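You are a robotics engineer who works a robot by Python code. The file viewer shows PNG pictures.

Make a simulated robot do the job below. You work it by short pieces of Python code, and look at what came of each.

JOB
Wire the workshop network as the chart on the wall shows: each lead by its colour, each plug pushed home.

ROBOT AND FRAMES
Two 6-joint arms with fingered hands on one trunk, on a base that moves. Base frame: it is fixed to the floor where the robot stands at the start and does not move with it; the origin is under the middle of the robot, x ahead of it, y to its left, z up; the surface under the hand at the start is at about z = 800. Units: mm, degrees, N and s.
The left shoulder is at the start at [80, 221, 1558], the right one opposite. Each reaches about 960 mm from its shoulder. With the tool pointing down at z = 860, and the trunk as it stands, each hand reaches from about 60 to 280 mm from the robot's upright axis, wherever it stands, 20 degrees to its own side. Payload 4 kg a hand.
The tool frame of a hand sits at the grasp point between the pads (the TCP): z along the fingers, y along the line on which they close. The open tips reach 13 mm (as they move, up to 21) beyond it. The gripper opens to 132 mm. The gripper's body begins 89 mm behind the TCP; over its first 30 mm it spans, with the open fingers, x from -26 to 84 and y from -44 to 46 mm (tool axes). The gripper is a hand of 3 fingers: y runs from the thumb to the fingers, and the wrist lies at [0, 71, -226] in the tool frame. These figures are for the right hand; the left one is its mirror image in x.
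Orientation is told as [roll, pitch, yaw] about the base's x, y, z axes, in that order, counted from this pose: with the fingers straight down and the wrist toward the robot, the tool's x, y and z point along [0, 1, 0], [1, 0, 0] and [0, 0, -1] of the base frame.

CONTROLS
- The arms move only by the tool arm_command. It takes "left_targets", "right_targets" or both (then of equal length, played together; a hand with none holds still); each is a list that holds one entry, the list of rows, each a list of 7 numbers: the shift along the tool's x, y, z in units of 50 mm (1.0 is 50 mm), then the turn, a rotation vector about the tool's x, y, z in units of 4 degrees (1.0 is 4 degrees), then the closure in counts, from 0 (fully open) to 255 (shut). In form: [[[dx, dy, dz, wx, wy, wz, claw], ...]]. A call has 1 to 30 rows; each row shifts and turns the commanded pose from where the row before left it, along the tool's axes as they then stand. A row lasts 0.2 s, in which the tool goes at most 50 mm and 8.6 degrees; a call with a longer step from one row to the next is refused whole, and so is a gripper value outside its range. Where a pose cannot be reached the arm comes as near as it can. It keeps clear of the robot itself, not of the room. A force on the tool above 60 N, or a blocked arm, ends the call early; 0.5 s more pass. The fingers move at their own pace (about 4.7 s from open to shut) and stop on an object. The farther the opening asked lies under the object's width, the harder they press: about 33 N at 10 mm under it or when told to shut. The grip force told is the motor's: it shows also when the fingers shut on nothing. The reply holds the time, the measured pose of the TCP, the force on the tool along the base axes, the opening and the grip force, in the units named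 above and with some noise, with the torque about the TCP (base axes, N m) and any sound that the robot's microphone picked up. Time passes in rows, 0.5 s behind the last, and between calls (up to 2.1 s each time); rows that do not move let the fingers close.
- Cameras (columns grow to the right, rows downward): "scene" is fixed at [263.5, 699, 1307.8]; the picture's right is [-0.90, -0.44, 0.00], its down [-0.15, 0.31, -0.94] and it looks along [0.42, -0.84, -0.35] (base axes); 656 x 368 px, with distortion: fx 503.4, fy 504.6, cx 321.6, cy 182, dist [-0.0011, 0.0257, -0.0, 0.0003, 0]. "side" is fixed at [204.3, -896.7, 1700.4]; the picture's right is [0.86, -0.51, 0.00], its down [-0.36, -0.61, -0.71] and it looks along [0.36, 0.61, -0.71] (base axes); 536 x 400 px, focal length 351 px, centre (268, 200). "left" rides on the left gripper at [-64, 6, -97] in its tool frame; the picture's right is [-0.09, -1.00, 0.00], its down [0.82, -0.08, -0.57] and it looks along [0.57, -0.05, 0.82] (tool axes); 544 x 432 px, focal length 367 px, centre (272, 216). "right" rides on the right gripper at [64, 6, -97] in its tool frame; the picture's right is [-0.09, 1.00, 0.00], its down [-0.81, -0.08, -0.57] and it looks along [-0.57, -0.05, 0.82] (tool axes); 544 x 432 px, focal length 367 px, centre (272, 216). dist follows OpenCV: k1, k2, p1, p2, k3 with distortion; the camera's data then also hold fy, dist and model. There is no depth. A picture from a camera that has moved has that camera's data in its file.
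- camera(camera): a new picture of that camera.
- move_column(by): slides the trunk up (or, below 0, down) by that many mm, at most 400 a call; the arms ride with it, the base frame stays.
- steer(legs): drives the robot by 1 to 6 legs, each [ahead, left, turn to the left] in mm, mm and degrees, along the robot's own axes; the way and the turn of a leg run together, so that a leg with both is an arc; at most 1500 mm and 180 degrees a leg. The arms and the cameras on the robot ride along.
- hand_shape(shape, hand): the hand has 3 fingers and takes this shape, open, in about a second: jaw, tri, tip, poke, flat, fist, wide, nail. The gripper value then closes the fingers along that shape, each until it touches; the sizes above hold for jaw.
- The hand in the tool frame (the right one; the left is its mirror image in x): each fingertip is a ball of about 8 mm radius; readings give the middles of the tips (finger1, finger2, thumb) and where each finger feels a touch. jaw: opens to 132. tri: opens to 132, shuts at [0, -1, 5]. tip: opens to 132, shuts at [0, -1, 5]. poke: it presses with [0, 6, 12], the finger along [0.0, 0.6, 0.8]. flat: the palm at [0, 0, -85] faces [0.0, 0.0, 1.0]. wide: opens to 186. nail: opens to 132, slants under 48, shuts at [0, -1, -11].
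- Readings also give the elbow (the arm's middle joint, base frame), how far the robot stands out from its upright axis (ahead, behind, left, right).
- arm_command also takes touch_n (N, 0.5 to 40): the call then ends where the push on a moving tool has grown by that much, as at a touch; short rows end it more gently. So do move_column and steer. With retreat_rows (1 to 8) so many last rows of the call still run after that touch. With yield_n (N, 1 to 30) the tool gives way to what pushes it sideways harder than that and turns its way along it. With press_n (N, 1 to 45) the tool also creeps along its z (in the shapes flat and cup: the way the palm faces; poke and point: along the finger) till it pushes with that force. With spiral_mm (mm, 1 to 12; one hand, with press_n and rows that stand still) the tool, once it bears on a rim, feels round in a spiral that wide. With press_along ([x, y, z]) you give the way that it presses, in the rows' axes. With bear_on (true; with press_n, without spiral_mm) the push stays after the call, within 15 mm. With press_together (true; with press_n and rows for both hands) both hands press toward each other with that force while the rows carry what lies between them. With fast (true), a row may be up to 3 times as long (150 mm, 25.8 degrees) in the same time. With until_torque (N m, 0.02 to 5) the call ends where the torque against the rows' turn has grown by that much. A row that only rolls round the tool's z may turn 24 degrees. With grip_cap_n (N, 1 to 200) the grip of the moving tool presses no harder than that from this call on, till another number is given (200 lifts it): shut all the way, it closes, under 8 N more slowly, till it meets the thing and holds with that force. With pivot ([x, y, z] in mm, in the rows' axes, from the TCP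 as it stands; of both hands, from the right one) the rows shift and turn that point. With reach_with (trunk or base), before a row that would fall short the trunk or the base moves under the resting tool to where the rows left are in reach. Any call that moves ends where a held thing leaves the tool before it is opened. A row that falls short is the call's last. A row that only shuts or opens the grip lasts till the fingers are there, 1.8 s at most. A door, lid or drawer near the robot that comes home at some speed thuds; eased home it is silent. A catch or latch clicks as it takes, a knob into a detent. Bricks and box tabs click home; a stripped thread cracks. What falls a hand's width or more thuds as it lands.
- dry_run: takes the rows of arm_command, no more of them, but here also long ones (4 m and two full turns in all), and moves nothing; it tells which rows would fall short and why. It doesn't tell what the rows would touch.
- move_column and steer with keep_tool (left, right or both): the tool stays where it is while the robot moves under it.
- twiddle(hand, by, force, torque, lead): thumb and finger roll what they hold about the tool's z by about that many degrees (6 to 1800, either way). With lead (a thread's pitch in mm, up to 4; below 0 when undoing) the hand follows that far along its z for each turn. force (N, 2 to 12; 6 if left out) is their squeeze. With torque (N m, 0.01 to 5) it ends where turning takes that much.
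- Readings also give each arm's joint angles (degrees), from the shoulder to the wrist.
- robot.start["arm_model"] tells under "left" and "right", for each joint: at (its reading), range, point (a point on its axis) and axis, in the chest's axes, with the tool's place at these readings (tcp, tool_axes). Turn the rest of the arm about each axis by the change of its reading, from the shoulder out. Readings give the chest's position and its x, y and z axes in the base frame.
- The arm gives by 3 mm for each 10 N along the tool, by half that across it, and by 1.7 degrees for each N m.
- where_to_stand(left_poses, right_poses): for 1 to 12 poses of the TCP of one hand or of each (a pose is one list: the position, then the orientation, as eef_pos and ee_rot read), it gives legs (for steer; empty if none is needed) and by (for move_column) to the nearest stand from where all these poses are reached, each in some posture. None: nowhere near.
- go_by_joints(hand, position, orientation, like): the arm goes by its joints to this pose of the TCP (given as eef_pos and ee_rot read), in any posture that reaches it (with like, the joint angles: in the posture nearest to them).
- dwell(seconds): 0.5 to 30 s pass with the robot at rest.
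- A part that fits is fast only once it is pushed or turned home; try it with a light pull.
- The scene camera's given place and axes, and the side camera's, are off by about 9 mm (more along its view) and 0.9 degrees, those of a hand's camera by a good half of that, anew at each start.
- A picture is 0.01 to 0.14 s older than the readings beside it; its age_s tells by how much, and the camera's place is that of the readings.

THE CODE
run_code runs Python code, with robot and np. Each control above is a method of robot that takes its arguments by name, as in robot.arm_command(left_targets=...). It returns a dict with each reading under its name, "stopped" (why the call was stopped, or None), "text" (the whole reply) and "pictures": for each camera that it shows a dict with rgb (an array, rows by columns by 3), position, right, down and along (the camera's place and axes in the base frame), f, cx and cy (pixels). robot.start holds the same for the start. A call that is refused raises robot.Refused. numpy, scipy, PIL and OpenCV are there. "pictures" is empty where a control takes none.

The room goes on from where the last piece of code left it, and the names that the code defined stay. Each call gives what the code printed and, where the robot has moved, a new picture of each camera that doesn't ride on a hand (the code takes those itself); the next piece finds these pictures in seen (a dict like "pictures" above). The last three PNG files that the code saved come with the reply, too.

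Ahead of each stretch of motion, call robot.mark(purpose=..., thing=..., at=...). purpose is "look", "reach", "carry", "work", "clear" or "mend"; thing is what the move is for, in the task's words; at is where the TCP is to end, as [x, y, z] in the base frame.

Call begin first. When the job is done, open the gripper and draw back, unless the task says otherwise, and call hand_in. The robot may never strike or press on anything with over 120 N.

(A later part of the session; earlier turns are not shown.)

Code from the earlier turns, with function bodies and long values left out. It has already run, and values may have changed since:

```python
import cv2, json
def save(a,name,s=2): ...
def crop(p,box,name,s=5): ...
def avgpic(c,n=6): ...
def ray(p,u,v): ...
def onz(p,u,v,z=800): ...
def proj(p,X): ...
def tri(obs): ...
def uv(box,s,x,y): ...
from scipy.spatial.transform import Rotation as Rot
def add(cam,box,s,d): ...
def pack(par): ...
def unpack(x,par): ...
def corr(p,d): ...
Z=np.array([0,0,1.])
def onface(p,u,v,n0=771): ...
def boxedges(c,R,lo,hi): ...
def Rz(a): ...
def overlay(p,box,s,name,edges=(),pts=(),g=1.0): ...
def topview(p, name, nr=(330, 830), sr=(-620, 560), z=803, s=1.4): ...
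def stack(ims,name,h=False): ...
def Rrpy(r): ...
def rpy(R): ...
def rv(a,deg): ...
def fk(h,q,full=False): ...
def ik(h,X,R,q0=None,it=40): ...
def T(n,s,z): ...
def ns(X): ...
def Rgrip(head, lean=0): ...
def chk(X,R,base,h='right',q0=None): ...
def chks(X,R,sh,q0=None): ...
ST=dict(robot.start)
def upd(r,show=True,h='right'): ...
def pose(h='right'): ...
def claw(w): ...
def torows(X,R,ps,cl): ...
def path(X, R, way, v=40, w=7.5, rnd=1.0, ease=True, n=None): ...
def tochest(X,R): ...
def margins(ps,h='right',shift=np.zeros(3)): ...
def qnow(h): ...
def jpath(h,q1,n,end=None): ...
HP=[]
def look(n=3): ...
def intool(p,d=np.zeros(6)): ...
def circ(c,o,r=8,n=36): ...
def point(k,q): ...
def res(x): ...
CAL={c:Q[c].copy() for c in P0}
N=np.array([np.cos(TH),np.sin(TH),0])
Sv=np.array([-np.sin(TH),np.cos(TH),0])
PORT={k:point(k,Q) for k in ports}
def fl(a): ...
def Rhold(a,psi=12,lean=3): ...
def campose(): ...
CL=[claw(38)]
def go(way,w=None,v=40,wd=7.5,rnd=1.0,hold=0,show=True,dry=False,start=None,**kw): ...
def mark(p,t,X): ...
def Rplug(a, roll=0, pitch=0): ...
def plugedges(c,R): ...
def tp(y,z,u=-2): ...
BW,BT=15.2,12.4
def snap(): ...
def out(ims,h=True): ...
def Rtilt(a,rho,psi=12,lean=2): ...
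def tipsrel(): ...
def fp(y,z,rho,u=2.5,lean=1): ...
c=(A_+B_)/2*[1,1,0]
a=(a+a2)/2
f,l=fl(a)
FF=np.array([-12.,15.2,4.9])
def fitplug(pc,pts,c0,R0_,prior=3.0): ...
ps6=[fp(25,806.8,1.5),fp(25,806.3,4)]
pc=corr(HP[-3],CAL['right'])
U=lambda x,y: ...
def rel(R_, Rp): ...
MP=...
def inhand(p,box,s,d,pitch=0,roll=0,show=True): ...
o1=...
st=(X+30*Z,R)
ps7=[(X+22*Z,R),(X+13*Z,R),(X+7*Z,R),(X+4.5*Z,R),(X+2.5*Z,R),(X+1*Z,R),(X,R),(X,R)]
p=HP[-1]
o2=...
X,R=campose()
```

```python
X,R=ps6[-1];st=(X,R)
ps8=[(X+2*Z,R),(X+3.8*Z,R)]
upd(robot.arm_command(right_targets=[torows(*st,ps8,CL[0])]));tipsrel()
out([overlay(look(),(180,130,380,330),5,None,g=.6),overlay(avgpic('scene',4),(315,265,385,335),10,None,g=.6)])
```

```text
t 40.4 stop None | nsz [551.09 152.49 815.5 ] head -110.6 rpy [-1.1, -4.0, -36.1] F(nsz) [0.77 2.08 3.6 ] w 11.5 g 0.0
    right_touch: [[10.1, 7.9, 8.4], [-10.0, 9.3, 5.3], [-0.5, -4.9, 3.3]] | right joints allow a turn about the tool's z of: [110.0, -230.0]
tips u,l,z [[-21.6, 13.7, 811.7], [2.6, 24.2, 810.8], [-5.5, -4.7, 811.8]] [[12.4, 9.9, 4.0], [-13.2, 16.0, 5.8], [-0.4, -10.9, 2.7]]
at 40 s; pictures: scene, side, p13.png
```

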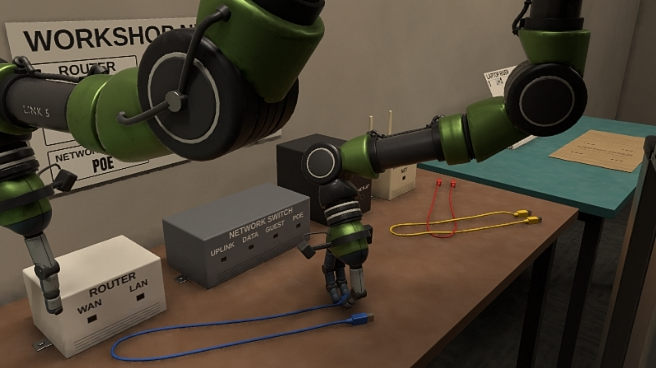

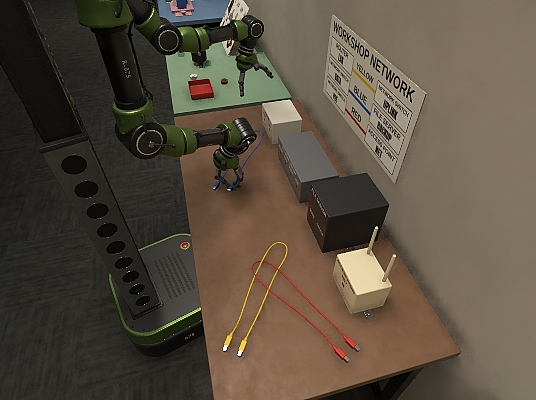

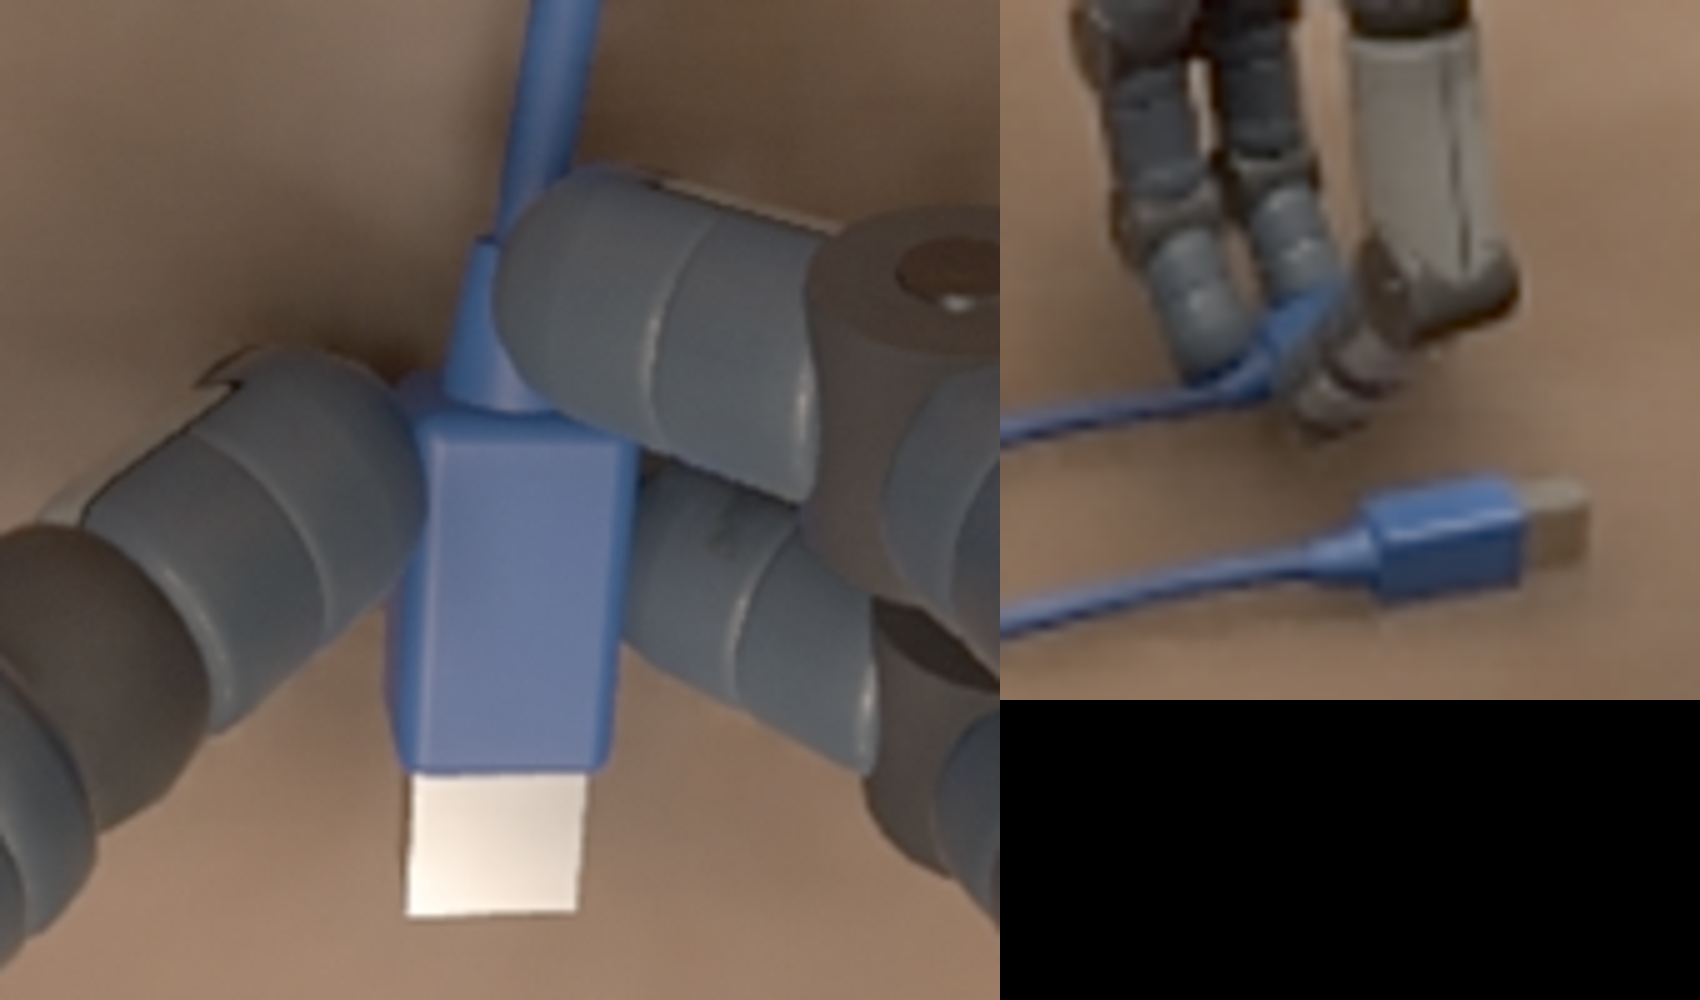

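```python
def fp(y,z,rho,u=9.5,lean=1,psi=1.5): 
    R=Rtilt(a,rho,psi,lean);return (c+u*f+y*l+z*Z-R@FF,R)
X,R=ps8[-1]
ps9=[(X+.5*Z,R),(X+2*Z,R),(X+8*Z,R),fp(20,825,8,5,1,7),fp(14,830,12,8,1,4),fp(9,830,15.5),fp(7,829,17)]
mark('mend','blue plug, grip anew on its body',ps9[-1][0])
CL[0]=claw(14)
upd(robot.arm_command(right_targets=[torows(X,R,ps9,[claw(21)]*4+[CL[0]]*3)],grip_cap_n=5));tipsrel()
pc=corr(look(),CAL['right']);out(overlay(pc,(150,100,400,320),5,None,plugedges(c+807.6*Z,Rplug(a,90)),g=.6))
```

```text
t 43.1 stop None | nsz [534.42 155.31 829.2 ] head -119.6 rpy [-1.2, -17.2, -44.8] F(nsz) [ 0.19 -0.67 -0.5 ] w 16.3 g 0.0
    right joints allow a turn about the tool's z of: [80.0, -250.0]
tips u,l,z [[-14.0, 6.0, 828.3], [9.5, 4.8, 828.4], [-1.5, -25.2, 820.1]] [[12.0, 16.5, 5.3], [-11.4, 14.9, 5.1], [0.2, -16.0, 4.0]]
at 43 s; pictures: scene, side, p14.png
```

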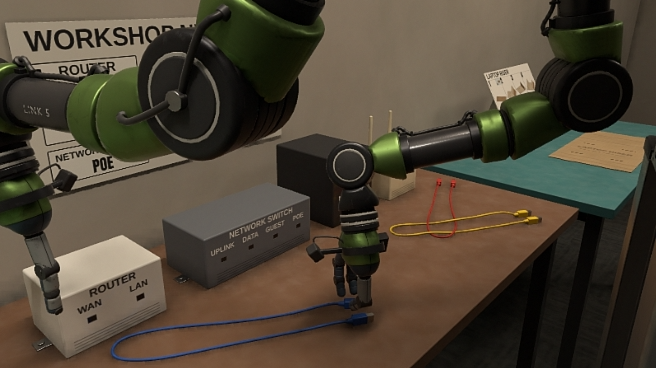

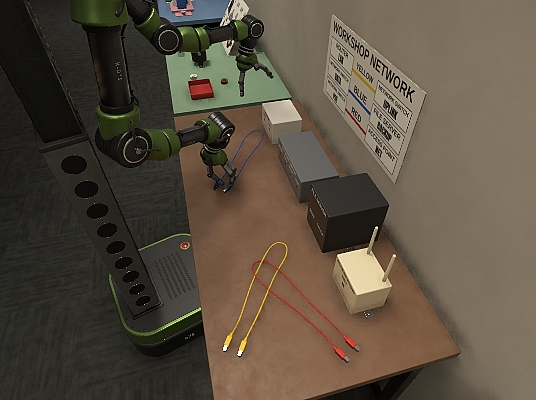

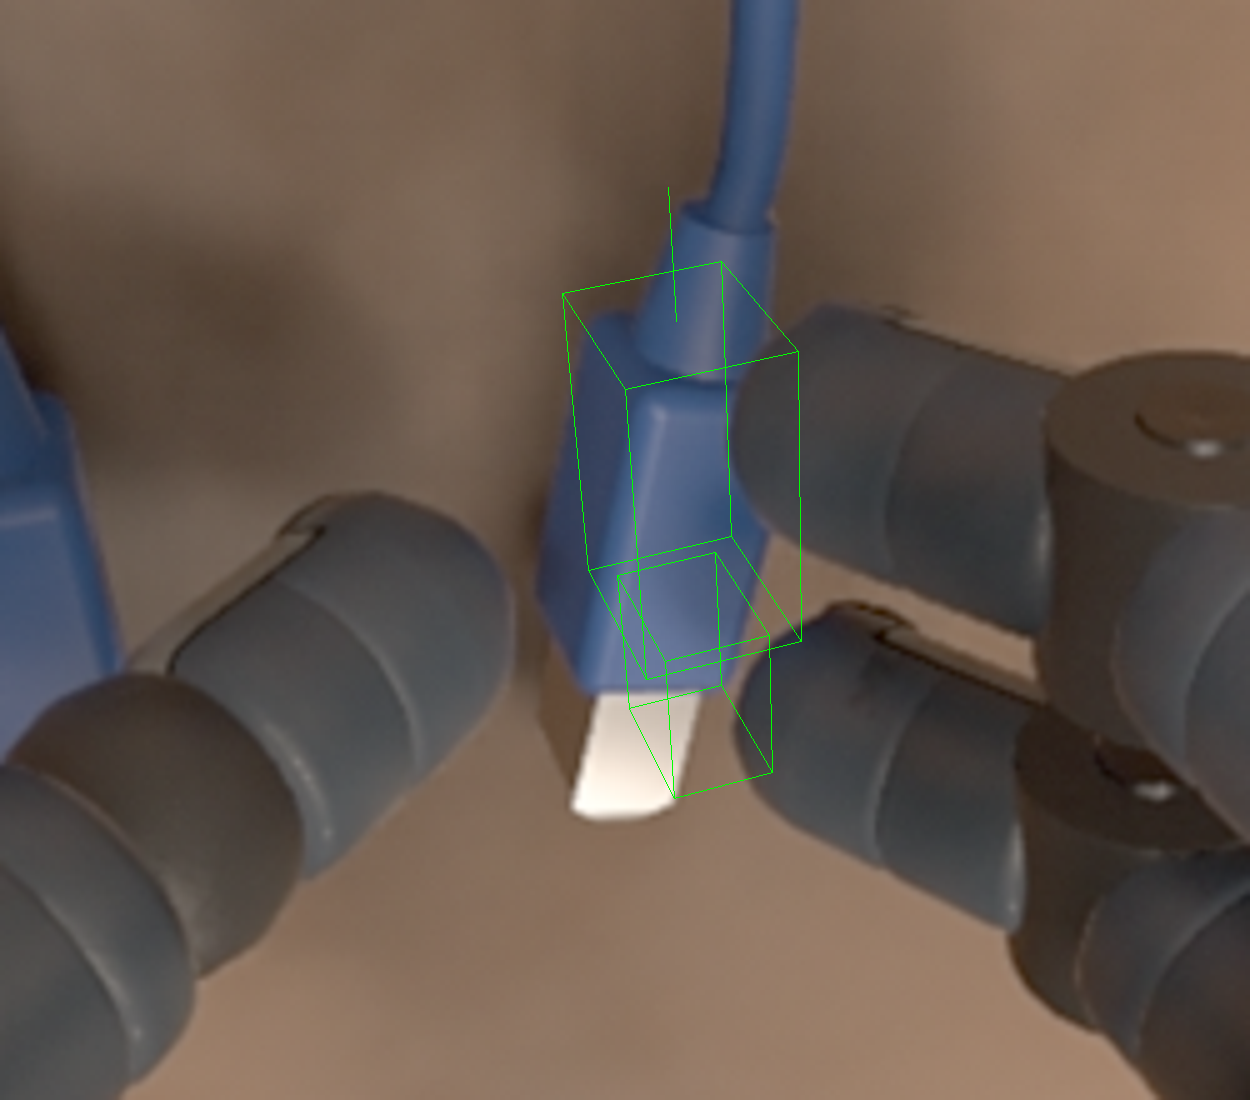

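```python
from scipy.optimize import minimize
def classes(rgb,col):
    a_=np.asarray(rgb,float)+1;r,g,b=a_[...,0],a_[...,1],a_[...,2]
    M=dict(blue=(b>1.55*r)&(b>1.28*g),yellow=(g>.66*r)&(b<.36*r)&(r>45),red=(g<.45*r)&(r>40))
    tab=(r>1.25*b)&(r>1.15*g)&~M['yellow']&~M['red']
    return M[col],tab
def rbox(h,r=1.3):
    o=[]
    for sx in(-1,1):
      for sy in(-1,1):
        for sz in(-1,1):
          s=np.array([sx,sy,sz])
          for d in ([1,0,0],[0,1,0],[0,0,1],[.7,.7,0],[.7,0,.7],[0,.7,.7]): o.append(s*(np.array(h)-r+r*np.array(d)))
    return np.array(o)
BODY=rbox([12.5,BW/2,BT/2]);tt=np.linspace(0,6.283,16)
BOOT=np.r_[np.c_[tt*0-12.5,4.6*np.cos(tt),4.6*np.sin(tt)],np.c_[tt*0-22.7,3.2*np.cos(tt),3.2*np.sin(tt)]]
NOSE=np.array([[x,y*(5.95-k),z*(4.15-k)] for x,k in((12.5,0),(25,0),(26.5,1.5)) for y in(-1,1) for z in(-1,1)])
def projm(p,X):
    d=X-p['position'];z=d@p['along'];return np.c_[p['cx']+p['f']*(d@p['right'])/z,p['cy']+p['f']*(d@p['down'])/z]
def fittab(pc,c0,a0,col,rolls=(90,0),wide=False):
    pos,tab=classes(pc['rgb'],col);u0=proj(pc,np.array([c0[0],c0[1],807.])).astype(int);K=4
    x0,y0=max(0,u0[0]-75),max(0,u0[1]-75);W=cv2.resize(cv2.GaussianBlur((pos*1.-tab*1.)[y0:y0+150,x0:x0+150],(0,0),.6),None,fx=K,fy=K,interpolation=cv2.INTER_LINEAR)
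    best=None
    for roll in rolls:
        zc=800+(BW if roll else BT)/2
        def cost(x):
            cc=np.array([c0[0]+x[0],c0[1]+x[1],zc]);R=Rplug(a0+x[2]*3,roll);m=np.zeros(W.shape,np.uint8)
            for S_ in (BODY,BOOT): cv2.fillConvexPoly(m,cv2.convexHull((((projm(pc,cc+S_@R.T)-[x0,y0]+.5)*K-.5)*16).astype(np.int32)),1,8,4)
            return -W[m>0].sum()/K/K
        st=[(0,0,0)]
        if wide: st=sorted([(i,j,k) for i in range(-12,13,4) for j in range(-12,13,4) for k in(-6,0,6)],key=cost)[:2]
        for s in st:
            for k in(3,1): s=minimize(cost,s,method='Nelder-Mead',options=dict(initial_simplex=np.array(s)+np.r_[[[0,0,0]],k*np.eye(3)],xatol=.03,fatol=.3)).x
            v=cost(s)
            if best is None or v<best[0]: best=(v,np.array([c0[0]+s[0],c0[1]+s[1],0]),a0+s[2]*3,roll,zc)
        print('roll',roll,'score',round(v))
    _,cc,aa,roll,zc=best;print('plug',ns(cc),'head %.1f'%aa,'roll',roll)
    u=proj(pc,cc+zc*Z).astype(int)
    return cc,aa,roll,overlay(pc,(u[0]-100,u[1]-100,u[0]+100,u[1]+100),4,None,plugedges(cc+zc*Z,Rplug(aa,roll)),g=.6)
c,a,_,im=fittab(pc,c,a-12,'blue');f,l=fl(a);out(im)
```

```text
roll 90 score -3107
roll 0 score -2966
plug [539.24 148.02   0.  ] head -136.3 roll 90
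at 43 s; pictures: p15.png
```

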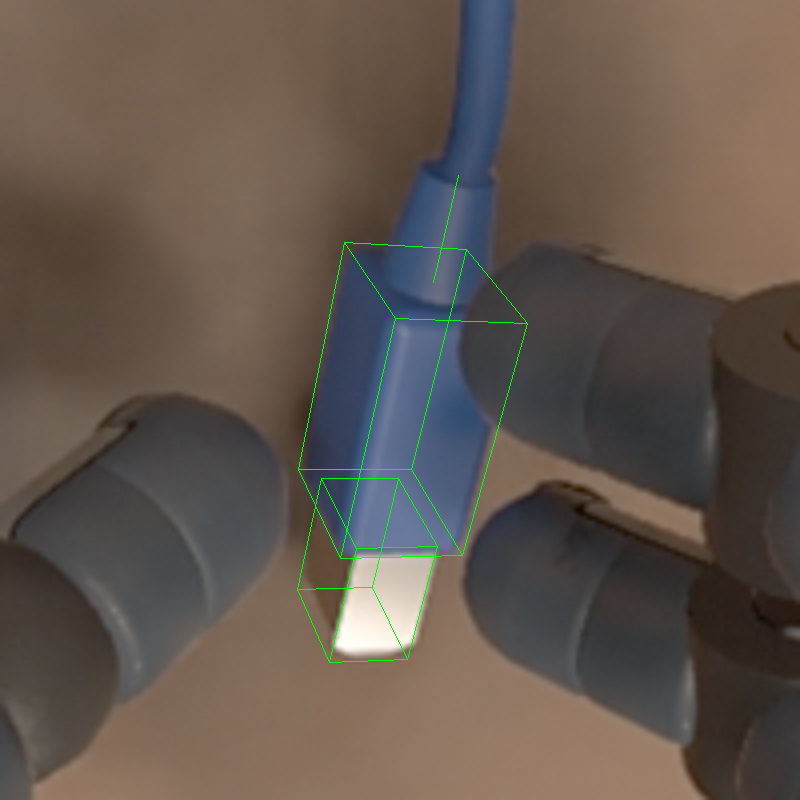

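```python
FF=np.array([-12.,15.5,5.1])
def rows_to(ps,cl=None,start=None,show=True,**kw):
    global CMD
    X,R=start or CMD
    r=upd(robot.arm_command(right_targets=[torows(X,R,ps,CL[0] if cl is None else cl)],**kw),show);CMD=ps[-1];return r
mark('work','blue plug, roll it flat in the pinch',fp(25,808,3.5)[0])
CMD=campose()
ps=path(*CMD,[fp(5.5,827,17)],v=8,w=6,rnd=.3)+[fp(5.5,824,17),fp(5.5,821.5,17),fp(8.5,821.2,18),fp(11.5,820.6,19),fp(14,819.9,19),fp(16.5,819,19),fp(19,817.7,16),fp(21,816,13)]
rows_to(ps);tipsrel()
pc=corr(look(),CAL['right'])
ph=60;cc=c+800*Z+BT/2*l+rv(f,-ph)@(-BT/2*l+BW/2*Z)
out([overlay(pc,(180,130,380,330),4.5,None,plugedges(cc,Rplug(a,90-ph)),g=.6)])
```

```text
t 46.1 stop None | nsz [545.79 145.82 818.3 ] head -135.0 rpy [-1.1, -12.9, -60.3] F(nsz) [0.1  0.03 1.5 ] w 13.6 g 0.2
    right_touch: [[9.8, 9.4, 7.4], [-10.8, 7.9, 8.6], [1.9, -10.8, 8.0]] | right joints allow a turn about the tool's z of: [80.0, -260.0]
tips u,l,z [[-14.8, 19.5, 815.7], [8.5, 20.7, 816.6], [-2.3, -9.9, 810.6]] [[12.0, 14.2, 5.4], [-11.4, 14.9, 5.1], [0.2, -16.0, 4.0]]
at 46 s; pictures: scene, side, p16.png
```

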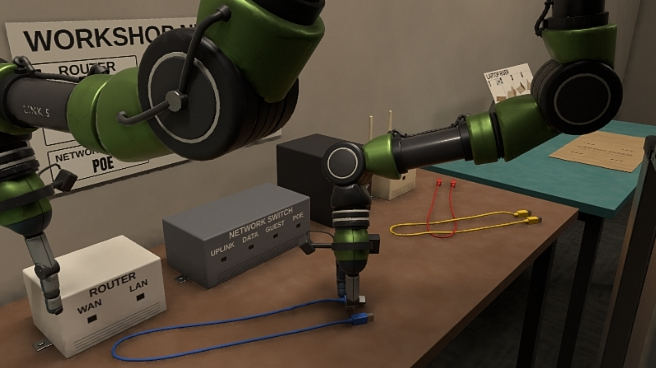

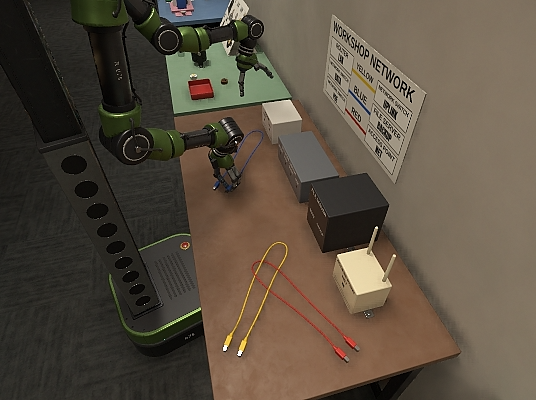

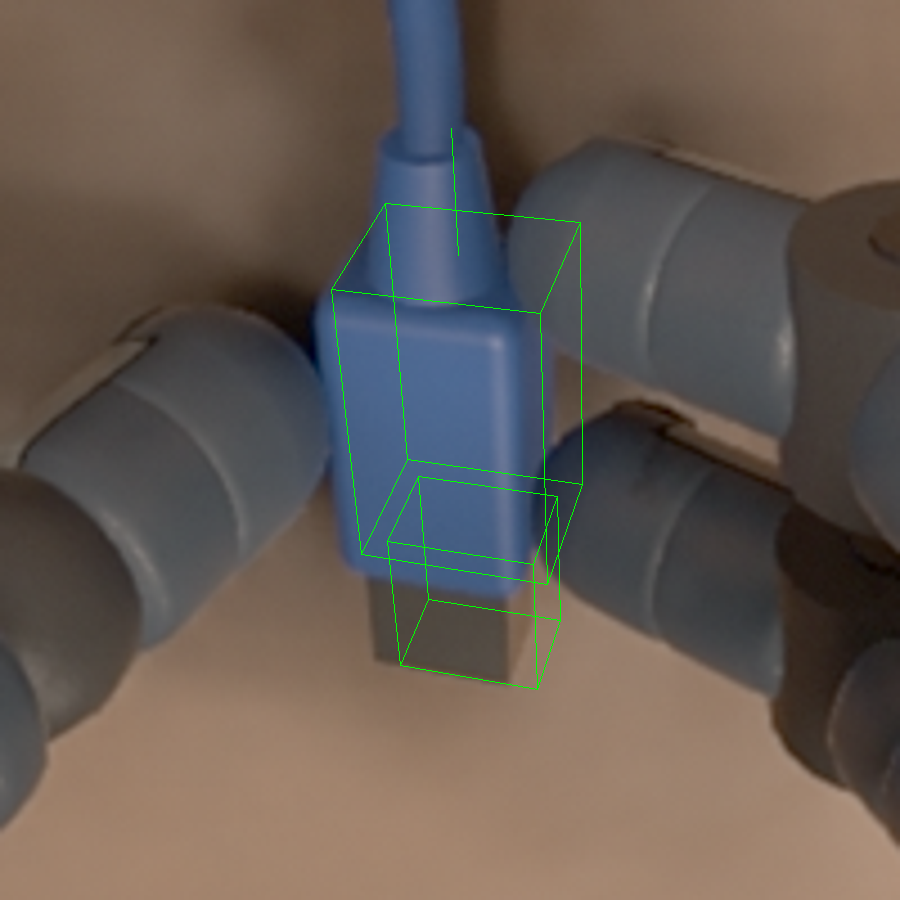

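```python
CL[0]=claw(10.5)
rows_to([fp(22.3,813.8,10),fp(23.3,811.5,7),fp(24,809,4.5),fp(24.5,807.3,3.5),fp(24.5,806.3,3.5)],[claw(14)]*2+[CL[0]]*3,grip_cap_n=4);tipsrel()
pc=corr(look(),CAL['right'])
c2,a2,_,im=fittab(pc,c+8*l,a,'blue',(0,));print((c2-c)@f,(c2-c)@l);out(im)
```

```text
t 47.5 stop None | nsz [547.63 144.05 814.4 ] head -134.7 rpy [-1.2, -3.1, -60.2] F(nsz) [-2.46 -0.48 11.9 ] w 13.5 g 4.4
    right_touch: [[8.1, 8.7, 6.5], [-11.6, 7.7, 4.6], [3.8, -12.9, 11.0]] | right joints allow a turn about the tool's z of: [90.0, -250.0]
tips u,l,z [[-14.9, 19.1, 809.2], [9.2, 21.3, 810.9], [-2.2, -7.2, 810.7]] [[12.0, 12.9, 5.7], [-12.2, 14.5, 4.6], [0.0, -13.6, 3.1]]
roll 0 score -3908
plug [542.78 141.62   0.  ] head -137.2 roll 0
1.8590249832070418 7.07194375347679
at 47 s; pictures: scene, side, p17.png
```

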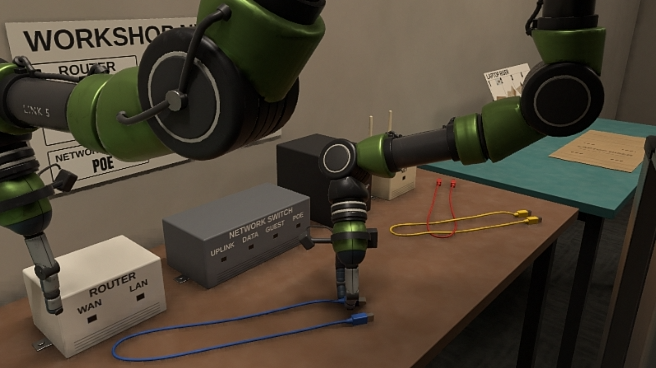

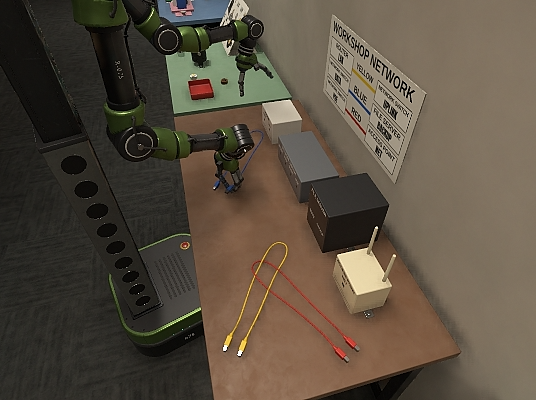

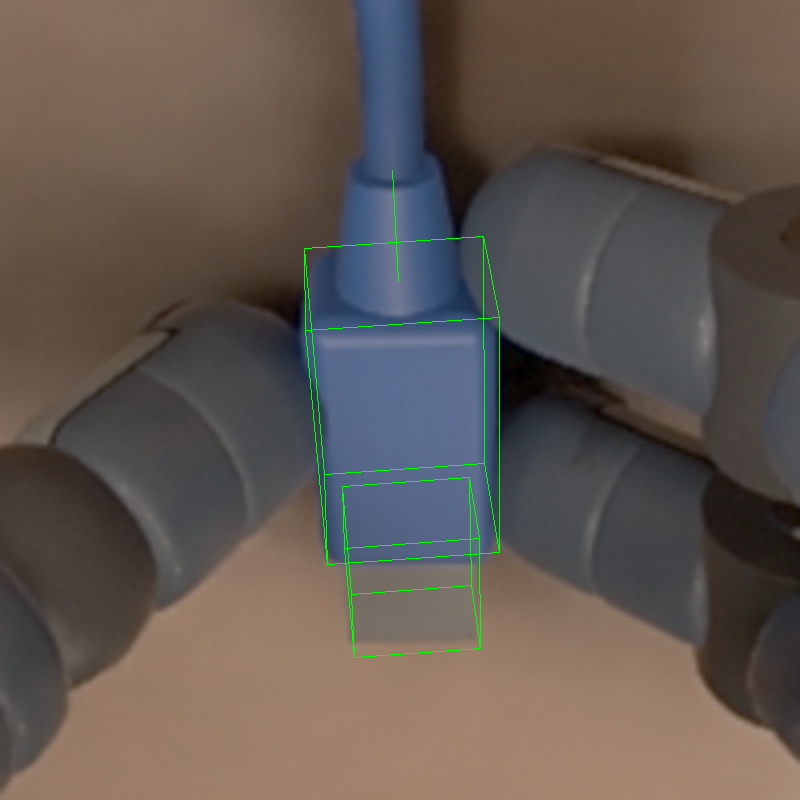

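```python
X,R=campose()
GC=R.T@(c2+807*Z-X);GR=R.T@Rplug(a2,5,-1)
def handfor(tip,Rp=None):
    Rp=Rplug(0) if Rp is None else Rp
    R=Rp@GR.T;return tip-R@(GC+GR[:,0]*26.5),R
tgt=handfor(PORT['DATA']-25*N)
mark('carry','blue plug to NETWORK SWITCH DATA',tgt[0])
def mix(A,B,t,dz=0): return (A[0]+(B[0]-A[0])*t+dz*Z,A[1]@Rot.from_rotvec(Rot.from_matrix(A[1].T@B[1]).as_rotvec()*t).as_matrix())
way=[(CMD[0]+4*Z,CMD[1],2),(CMD[0]+25*Z,CMD[1],15),mix(CMD,tgt,.3,30),(tgt[0]-25*N,tgt[1]),tgt+(15,)]
def move(way,w=None,v=40,wd=7.5,rnd=1.0,fresh=False,dry=False,**kw):
    global CMD
    if fresh: CMD=campose()
    ps=path(*CMD,way,v,wd,rnd);m,q=margins(ps)
    if dry or min(m)<1:
        print('rows',len(ps),'margins',m,q)
        if dry or min(m)<-1: print('NOT MOVED');return None
    if w is not None: CL[0]=claw(w)
    assert len(ps)<=30,len(ps)
    r=rows_to(ps,**kw);print('    rows',len(ps),'minmargin',min(m),'err cam',ns(campose()[0]-ps[-1][0]),'err read',ns(pose()[0]-ps[-1][0]));return r
move(way,grip_cap_n=8)
p=look();pc=corr(p,CAL['right'])
def portedges(P_): 
    q=[P_+s*7*Sv+z*5*Z for s,z in((-1,-1),(1,-1),(1,1),(-1,1))];return [(q[i],q[i-1]) for i in range(4)]
out(overlay(pc,(0,0,544,432),2.5,None,sum([portedges(PORT[k]) for k in('UPLINK','DATA','GUEST')],[]),g=.6))
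```

```text
rows 26 margins [25, 25, 25, 23, 19, 15, 11, 8, 5, 2, 0, -1, -2, -2, -2, -1, 0, 2, 4, 6, 9, 12, 15, 17, 18, 18] [-17.93  13.81  60.81 -36.13 -96.58 -55.47]
NOT MOVED
at 47 s; pictures: p18.png
```

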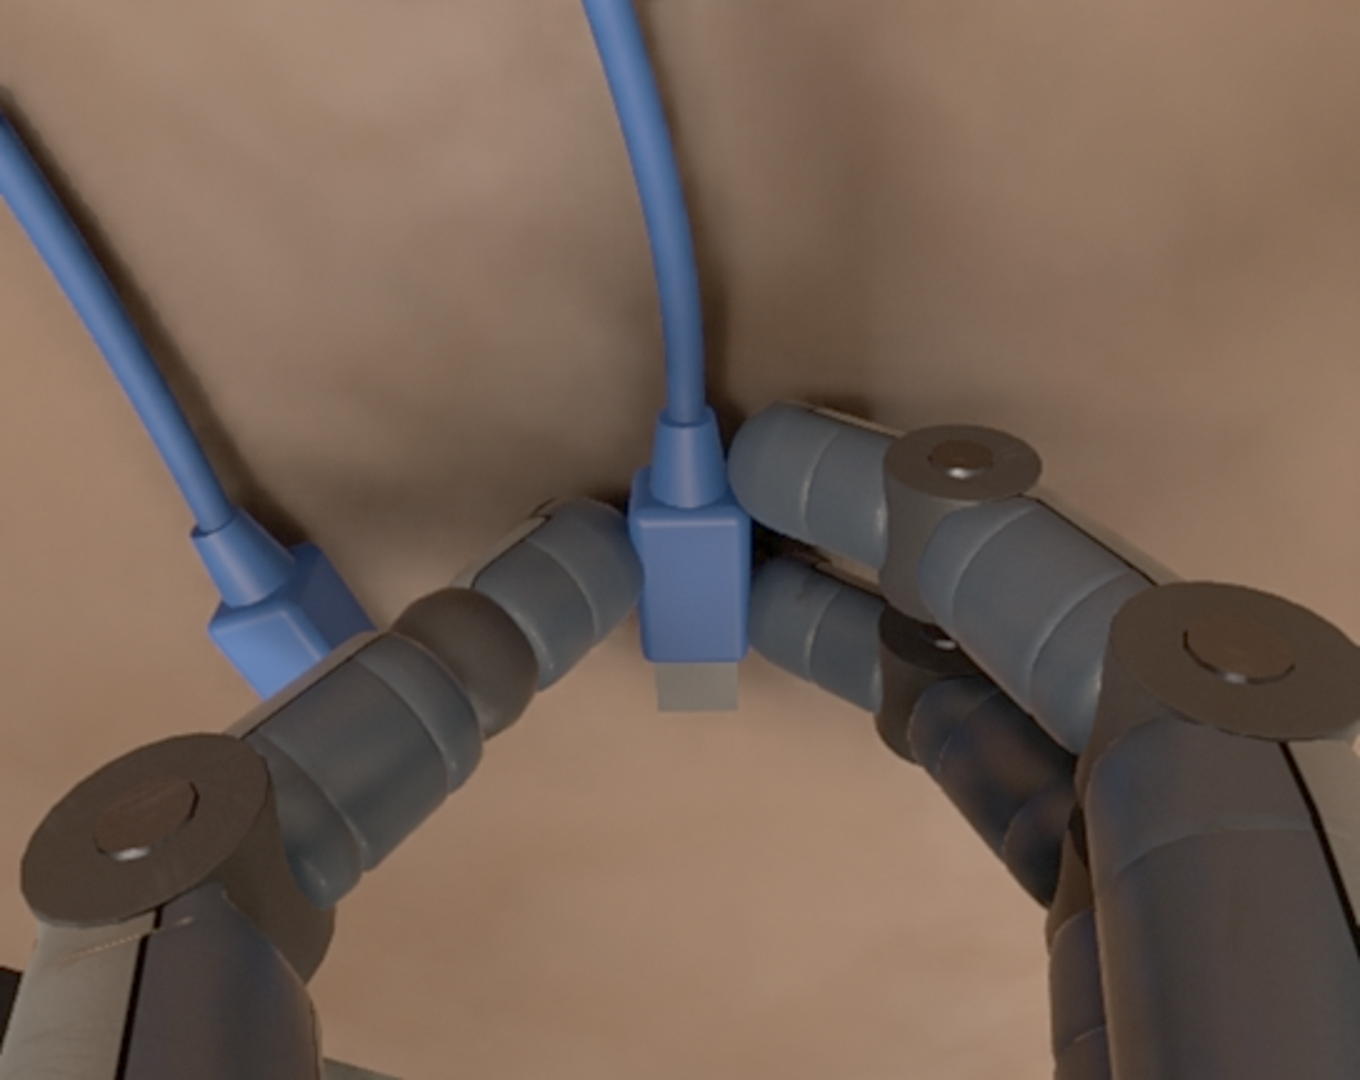

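```python
def relieve(ps,want=4):
    A=np.array(ST['chest axes']).T
    for it in range(3):
        q=qnow('right');d=[];ax=[]
        for x,r in ps:
            q,m=ik('right',*tochest(x,r),q);d.append(max(0,want-(q[4]+115)));ax.append(A@fk('right',q,True)[2][4])
        d=np.array(d)
        if d.max()<.7: break
        d=np.convolve(np.r_[0,d,0],[.25,.5,.25],'valid');d[-1]=0
        if len(d)>2: d[-2]*=.5;d[0]*=.5
        ps=[(x,rv(a_,k)@r) for (x,r),a_,k in zip(ps,ax,d)]
    return ps
def move(way,w=None,v=40,wd=7.5,rnd=1.0,fresh=False,dry=False,wfrom=0,**kw):
    global CMD
    if fresh: CMD=campose()
    ps=relieve(path(*CMD,way,v,wd,rnd));m,q=margins(ps)
    if dry or min(m)<1:
        print('rows',len(ps),'margins',m,q)
        if dry: return None
        assert min(m)>=-1,'NOT MOVED'
    cl=[CL[0]]*len(ps)
    if w is not None: CL[0]=claw(w);cl=cl[:wfrom]+[CL[0]]*(len(ps)-wfrom)
    assert len(ps)<=30,len(ps)
    r=rows_to(ps,cl,**kw);print('    rows',len(ps),'minmargin',min(m),'err cam',ns(campose()[0]-ps[-1][0]),'err read',ns(pose()[0]-ps[-1][0]));return r
move(way,grip_cap_n=8)
p=look();pc=corr(p,CAL['right'])
out(overlay(pc,(130,130,430,432),4.5,None,sum([portedges(PORT[k]) for k in('UPLINK','DATA','GUEST')],[]),g=.6))
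```

```text
t 53.0 stop None | nsz [716.77 179.71 855.7 ] head 2.9 rpy [-1.8, 1.9, 77.3] F(nsz) [ 0.   0.  -0.9] w 13.3 g 8.1
    right_touch: [[7.2, 7.3, 5.7], [-11.1, 6.9, 5.5], [0.1, -8.4, 3.3]] | right joints allow a turn about the tool's z of: [240.0, -100.0]
    rows 26 minmargin 4 err cam [2.3  1.56 0.59] err read [ 2.32  1.65 -0.01]
at 53 s; pictures: scene, side, p19.png
```

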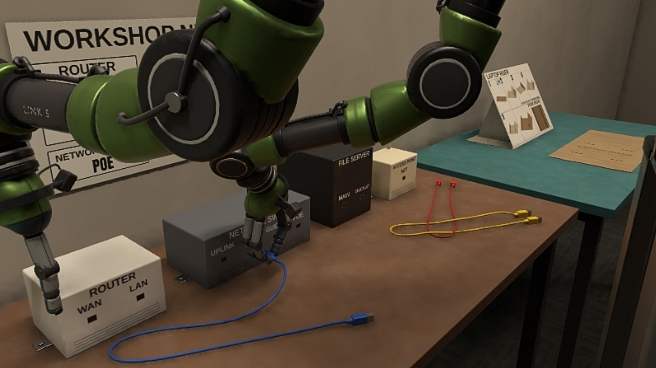

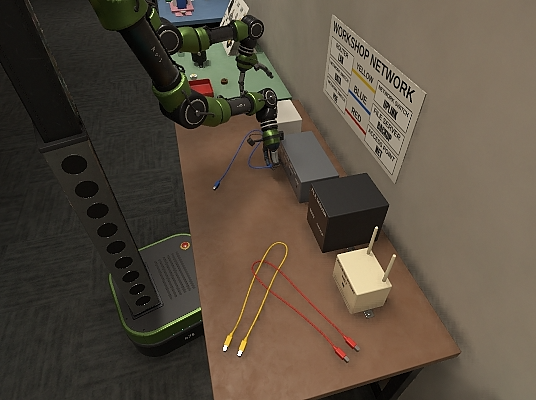

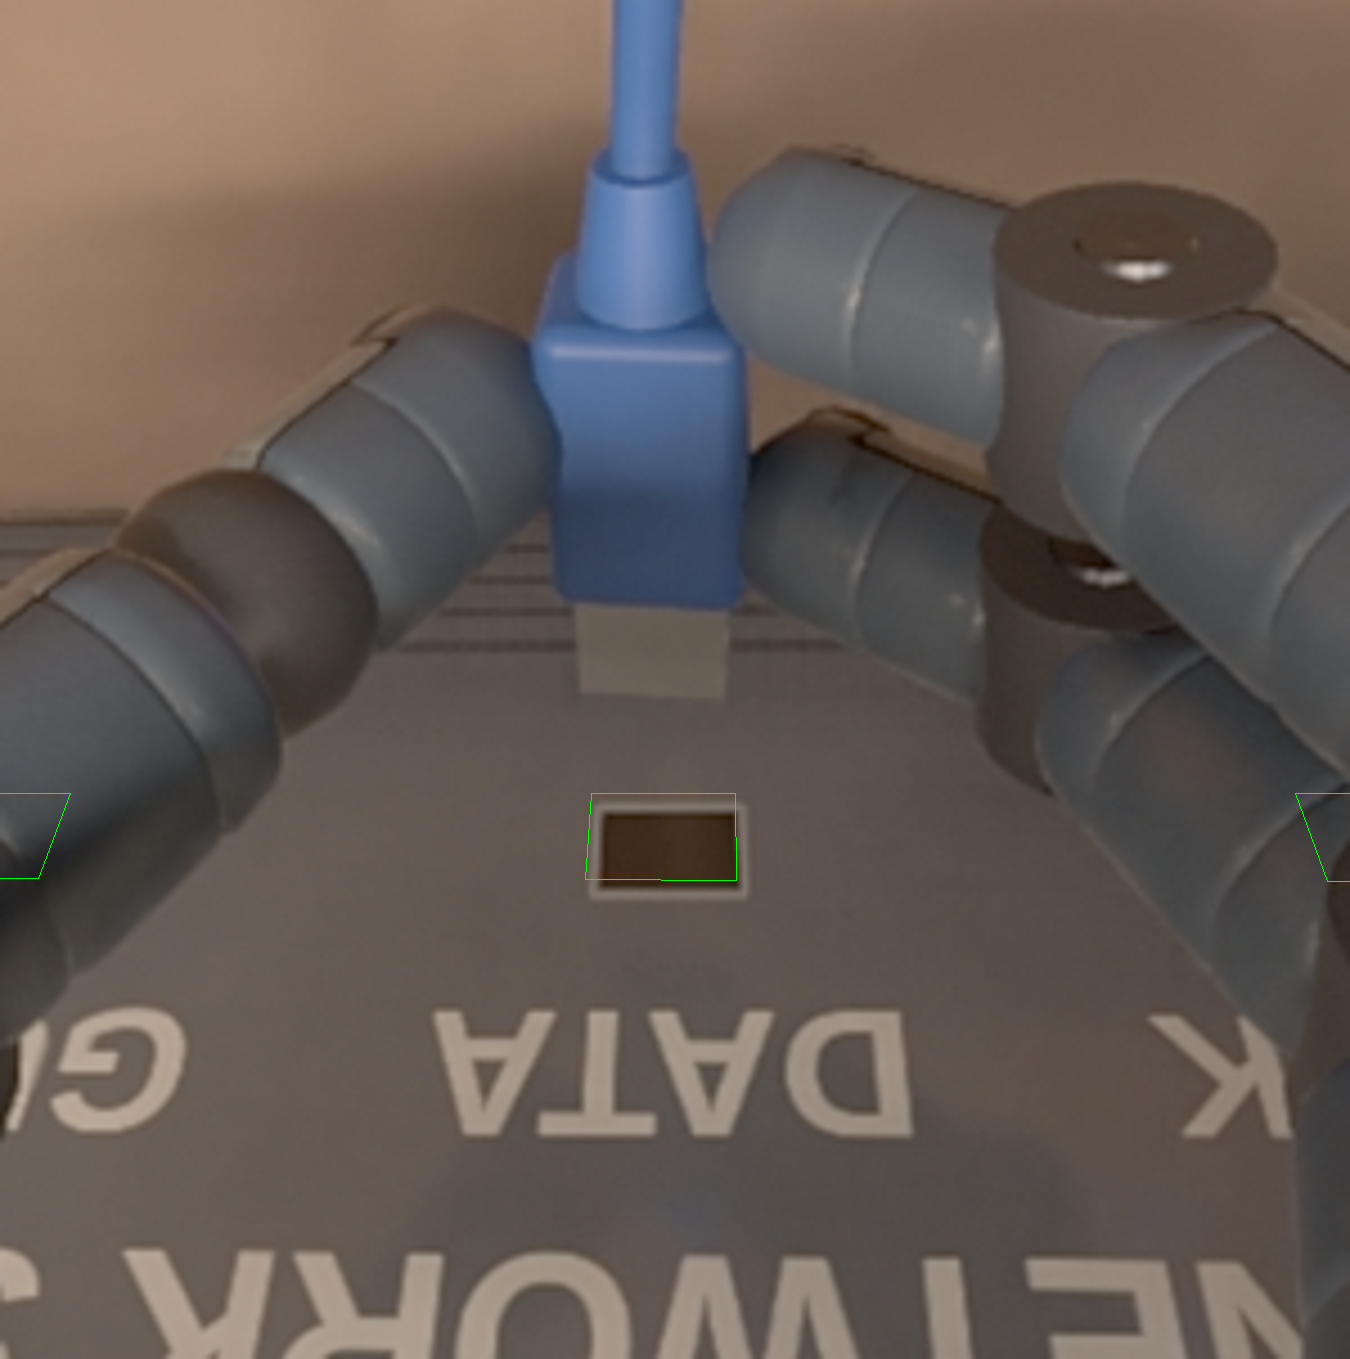

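```python
MP.update(rl=(-11.9,-6.3,5.9),rr=(-11.9,6.3,5.9),fl=(12,-6.95,5.8),fr=(12,6.95,5.8),nl=(25,-6.1,4.15),nr=(25,6.1,4.15),boot=(-23.2,0,0))
o=inhand(HP[-1],(130,130),4.5,dict(rl=(555,352),rr=(722,357),fl=(557,598),fr=(738,604),nl=(580,693),nr=(724,697),boot=(643,163)))
X,R=campose();GC,GR=o[:2]
def tipinfo():
    X,R=campose();print('tip',ns(X+R@(GC+GR[:,0]*26.5)),'roll,pitchdown,yaw',Rot.from_matrix(Rplug(0).T@R@GR).as_euler('xyz',degrees=True))
tipinfo()
U=lambda x,y:uv((130,130),4.5,x,y)
print('base line',ns(onz(pc,*U(60,512),800)))
for n0 in (768,770,772): print(n0,onface(pc,*U(669.5,850),n0),[onface(pc,*U(*q),n0) for q in((602,812),(738,812),(740,888),(598,888))])
for t in list(ST['right_touch'])+list(ST['right_fingertips']): print(GR.T@(np.array(t,float)-GC))
```

```text
centre [-4.75 -0.72  8.29] tip [-31.18  -2.44   9.23] lean 2.0 sideroll -4.5 psi 3.9 e 0.73
tip [748.32 178.48 848.22] roll,pitchdown,yaw [ 2.71 -0.03 -0.86]
base line [771.54 104.59 800.  ]
768 [179.15 851.84] [array([172.7 , 847.51]), array([185.5, 847.5]), array([185.56, 855.95]), array([172.78, 856.  ])]
770 [179.06 850.31] [array([172.51, 845.92]), array([185.51, 845.91]), array([185.57, 854.49]), array([172.59, 854.54])]
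772 [178.97 848.79] [array([172.32, 844.33]), array([185.53, 844.32]), array([185.59, 853.04]), array([172.4 , 853.08])]
[-12.53   7.38   1.57]
[5.74 8.23 2.35]
[-4.52 -7.57  5.44]
[-18.19  13.35   2.9 ]
[ 5.47 13.98  1.59]
[ -3.58 -14.13   5.59]
at 53 s; pictures: p20.png
```

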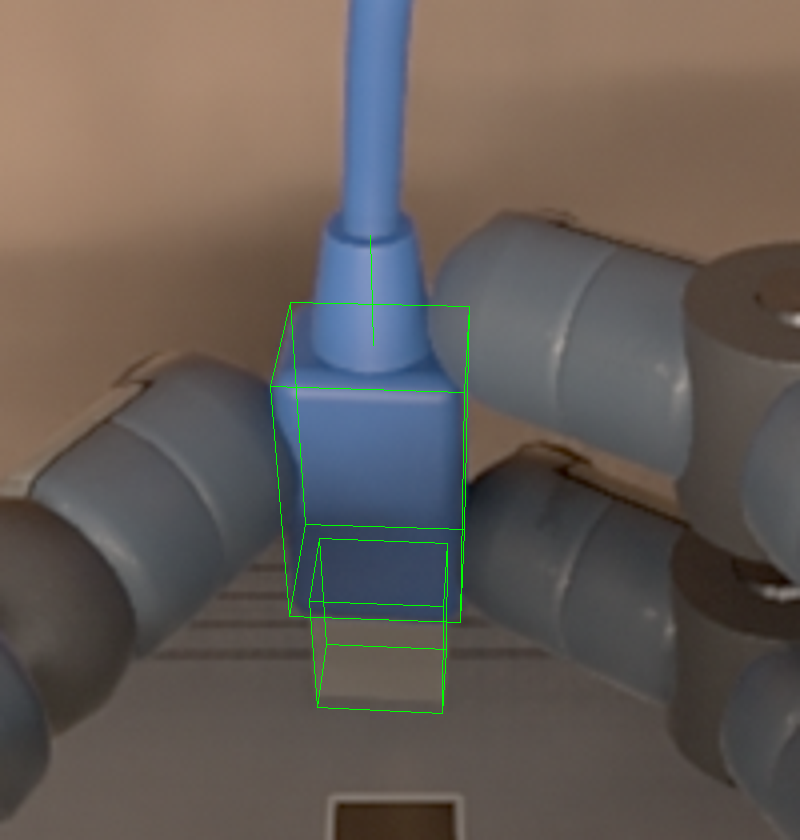

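```python
PT=T(771.3,179.0,849.3)
def step(tip,Rp=None,**kw):
    # shift the commanded pose by what the measured plug lacks
    X,R=campose();X1,R1=handfor(tip,Rp);return move([(CMD[0]+X1-X,R1@R.T@CMD[1])],**kw)
mark('work','blue plug into NETWORK SWITCH DATA',handfor(PT+13*N)[0])
step(PT-3*N,v=8,rnd=.5);tipinfo()
def view(extra=(),box=(220,190,340,340),s=8):
    pc=corr(look(),CAL['right']);im=overlay(pc,box,s,None,list(extra),g=.55);return pc,im
pc,im=view();out(im)
```

```text
t 54.4 stop None | nsz [736.45 178.76 856.2 ] head 3.6 rpy [-1.7, 4.9, 77.9] F(nsz) [ 0.1   0.03 -1.4 ] w 13.2 g 7.6
    right_touch: [[7.1, 7.4, 4.9], [-10.9, 7.0, 4.3], [0.2, -8.0, 3.2]] | right joints allow a turn about the tool's z of: [240.0, -100.0]
    rows 4 minmargin 18 err cam [ 1.95  2.17 -0.2 ] err read [ 2.03  0.27 -0.57]
tip [767.96 179.36 848.59] roll,pitchdown,yaw [-0.3  -0.12 -0.37]
at 54 s; pictures: scene, side, p21.png
```

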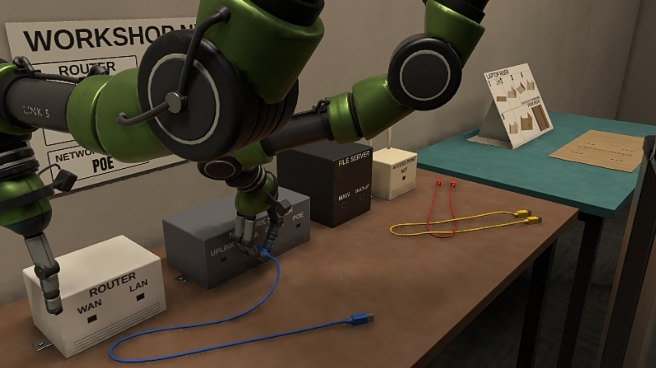

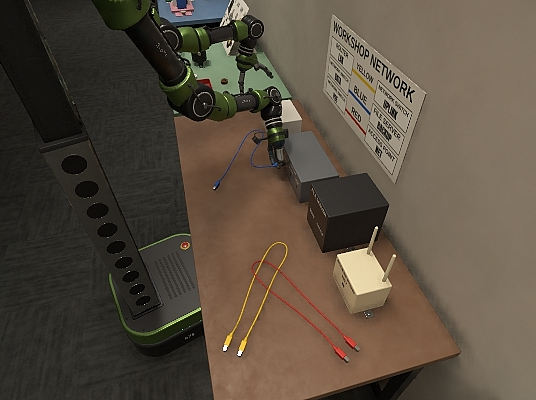

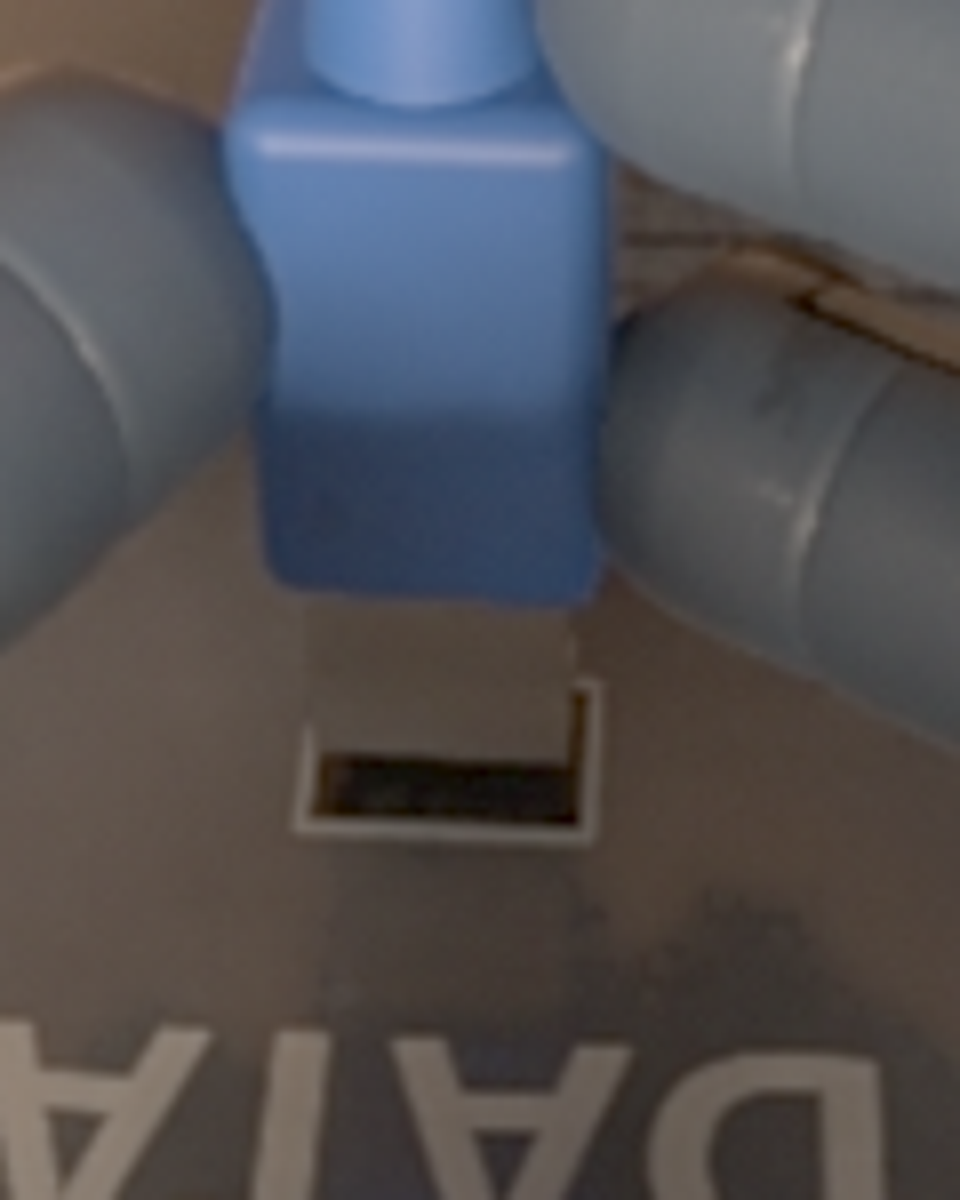

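```python
X,R=CMD
r=rows_to([(X+k*2.5*N,R) for k in range(1,7)],touch_n=5);tipinfo()
pc,im=view();out([im,overlay(avgpic('scene',4),(215,205,305,290),11,None,g=.6)])
```

```text
t 56.4 stop stopped in row 6 (right hand): the force on the tool changed by as much as was asked; the commanded pose now lies on the row's line, as far along as the tool got | nsz [747.09 179.34 857.1 ] head 3.5 rpy [-1.6, 4.9, 77.8] F(nsz) [-1.65 -0.04 -0.4 ] w 12.6 g 7.5
    right_touch: [[7.7, 8.3, 5.2], [-10.4, 7.1, 4.5], [-1.3, -7.3, 3.4]] | right joints allow a turn about the tool's z of: [240.0, -100.0] | stopped in row 6 (right hand): the force on the tool changed by as much as was asked; the commanded pose now lies on the row's line, as far along as the tool got
tip [778.48 179.57 848.13] roll,pitchdown,yaw [-0.23 -0.04 -0.36]
at 56 s; pictures: scene, side, p22.png
```

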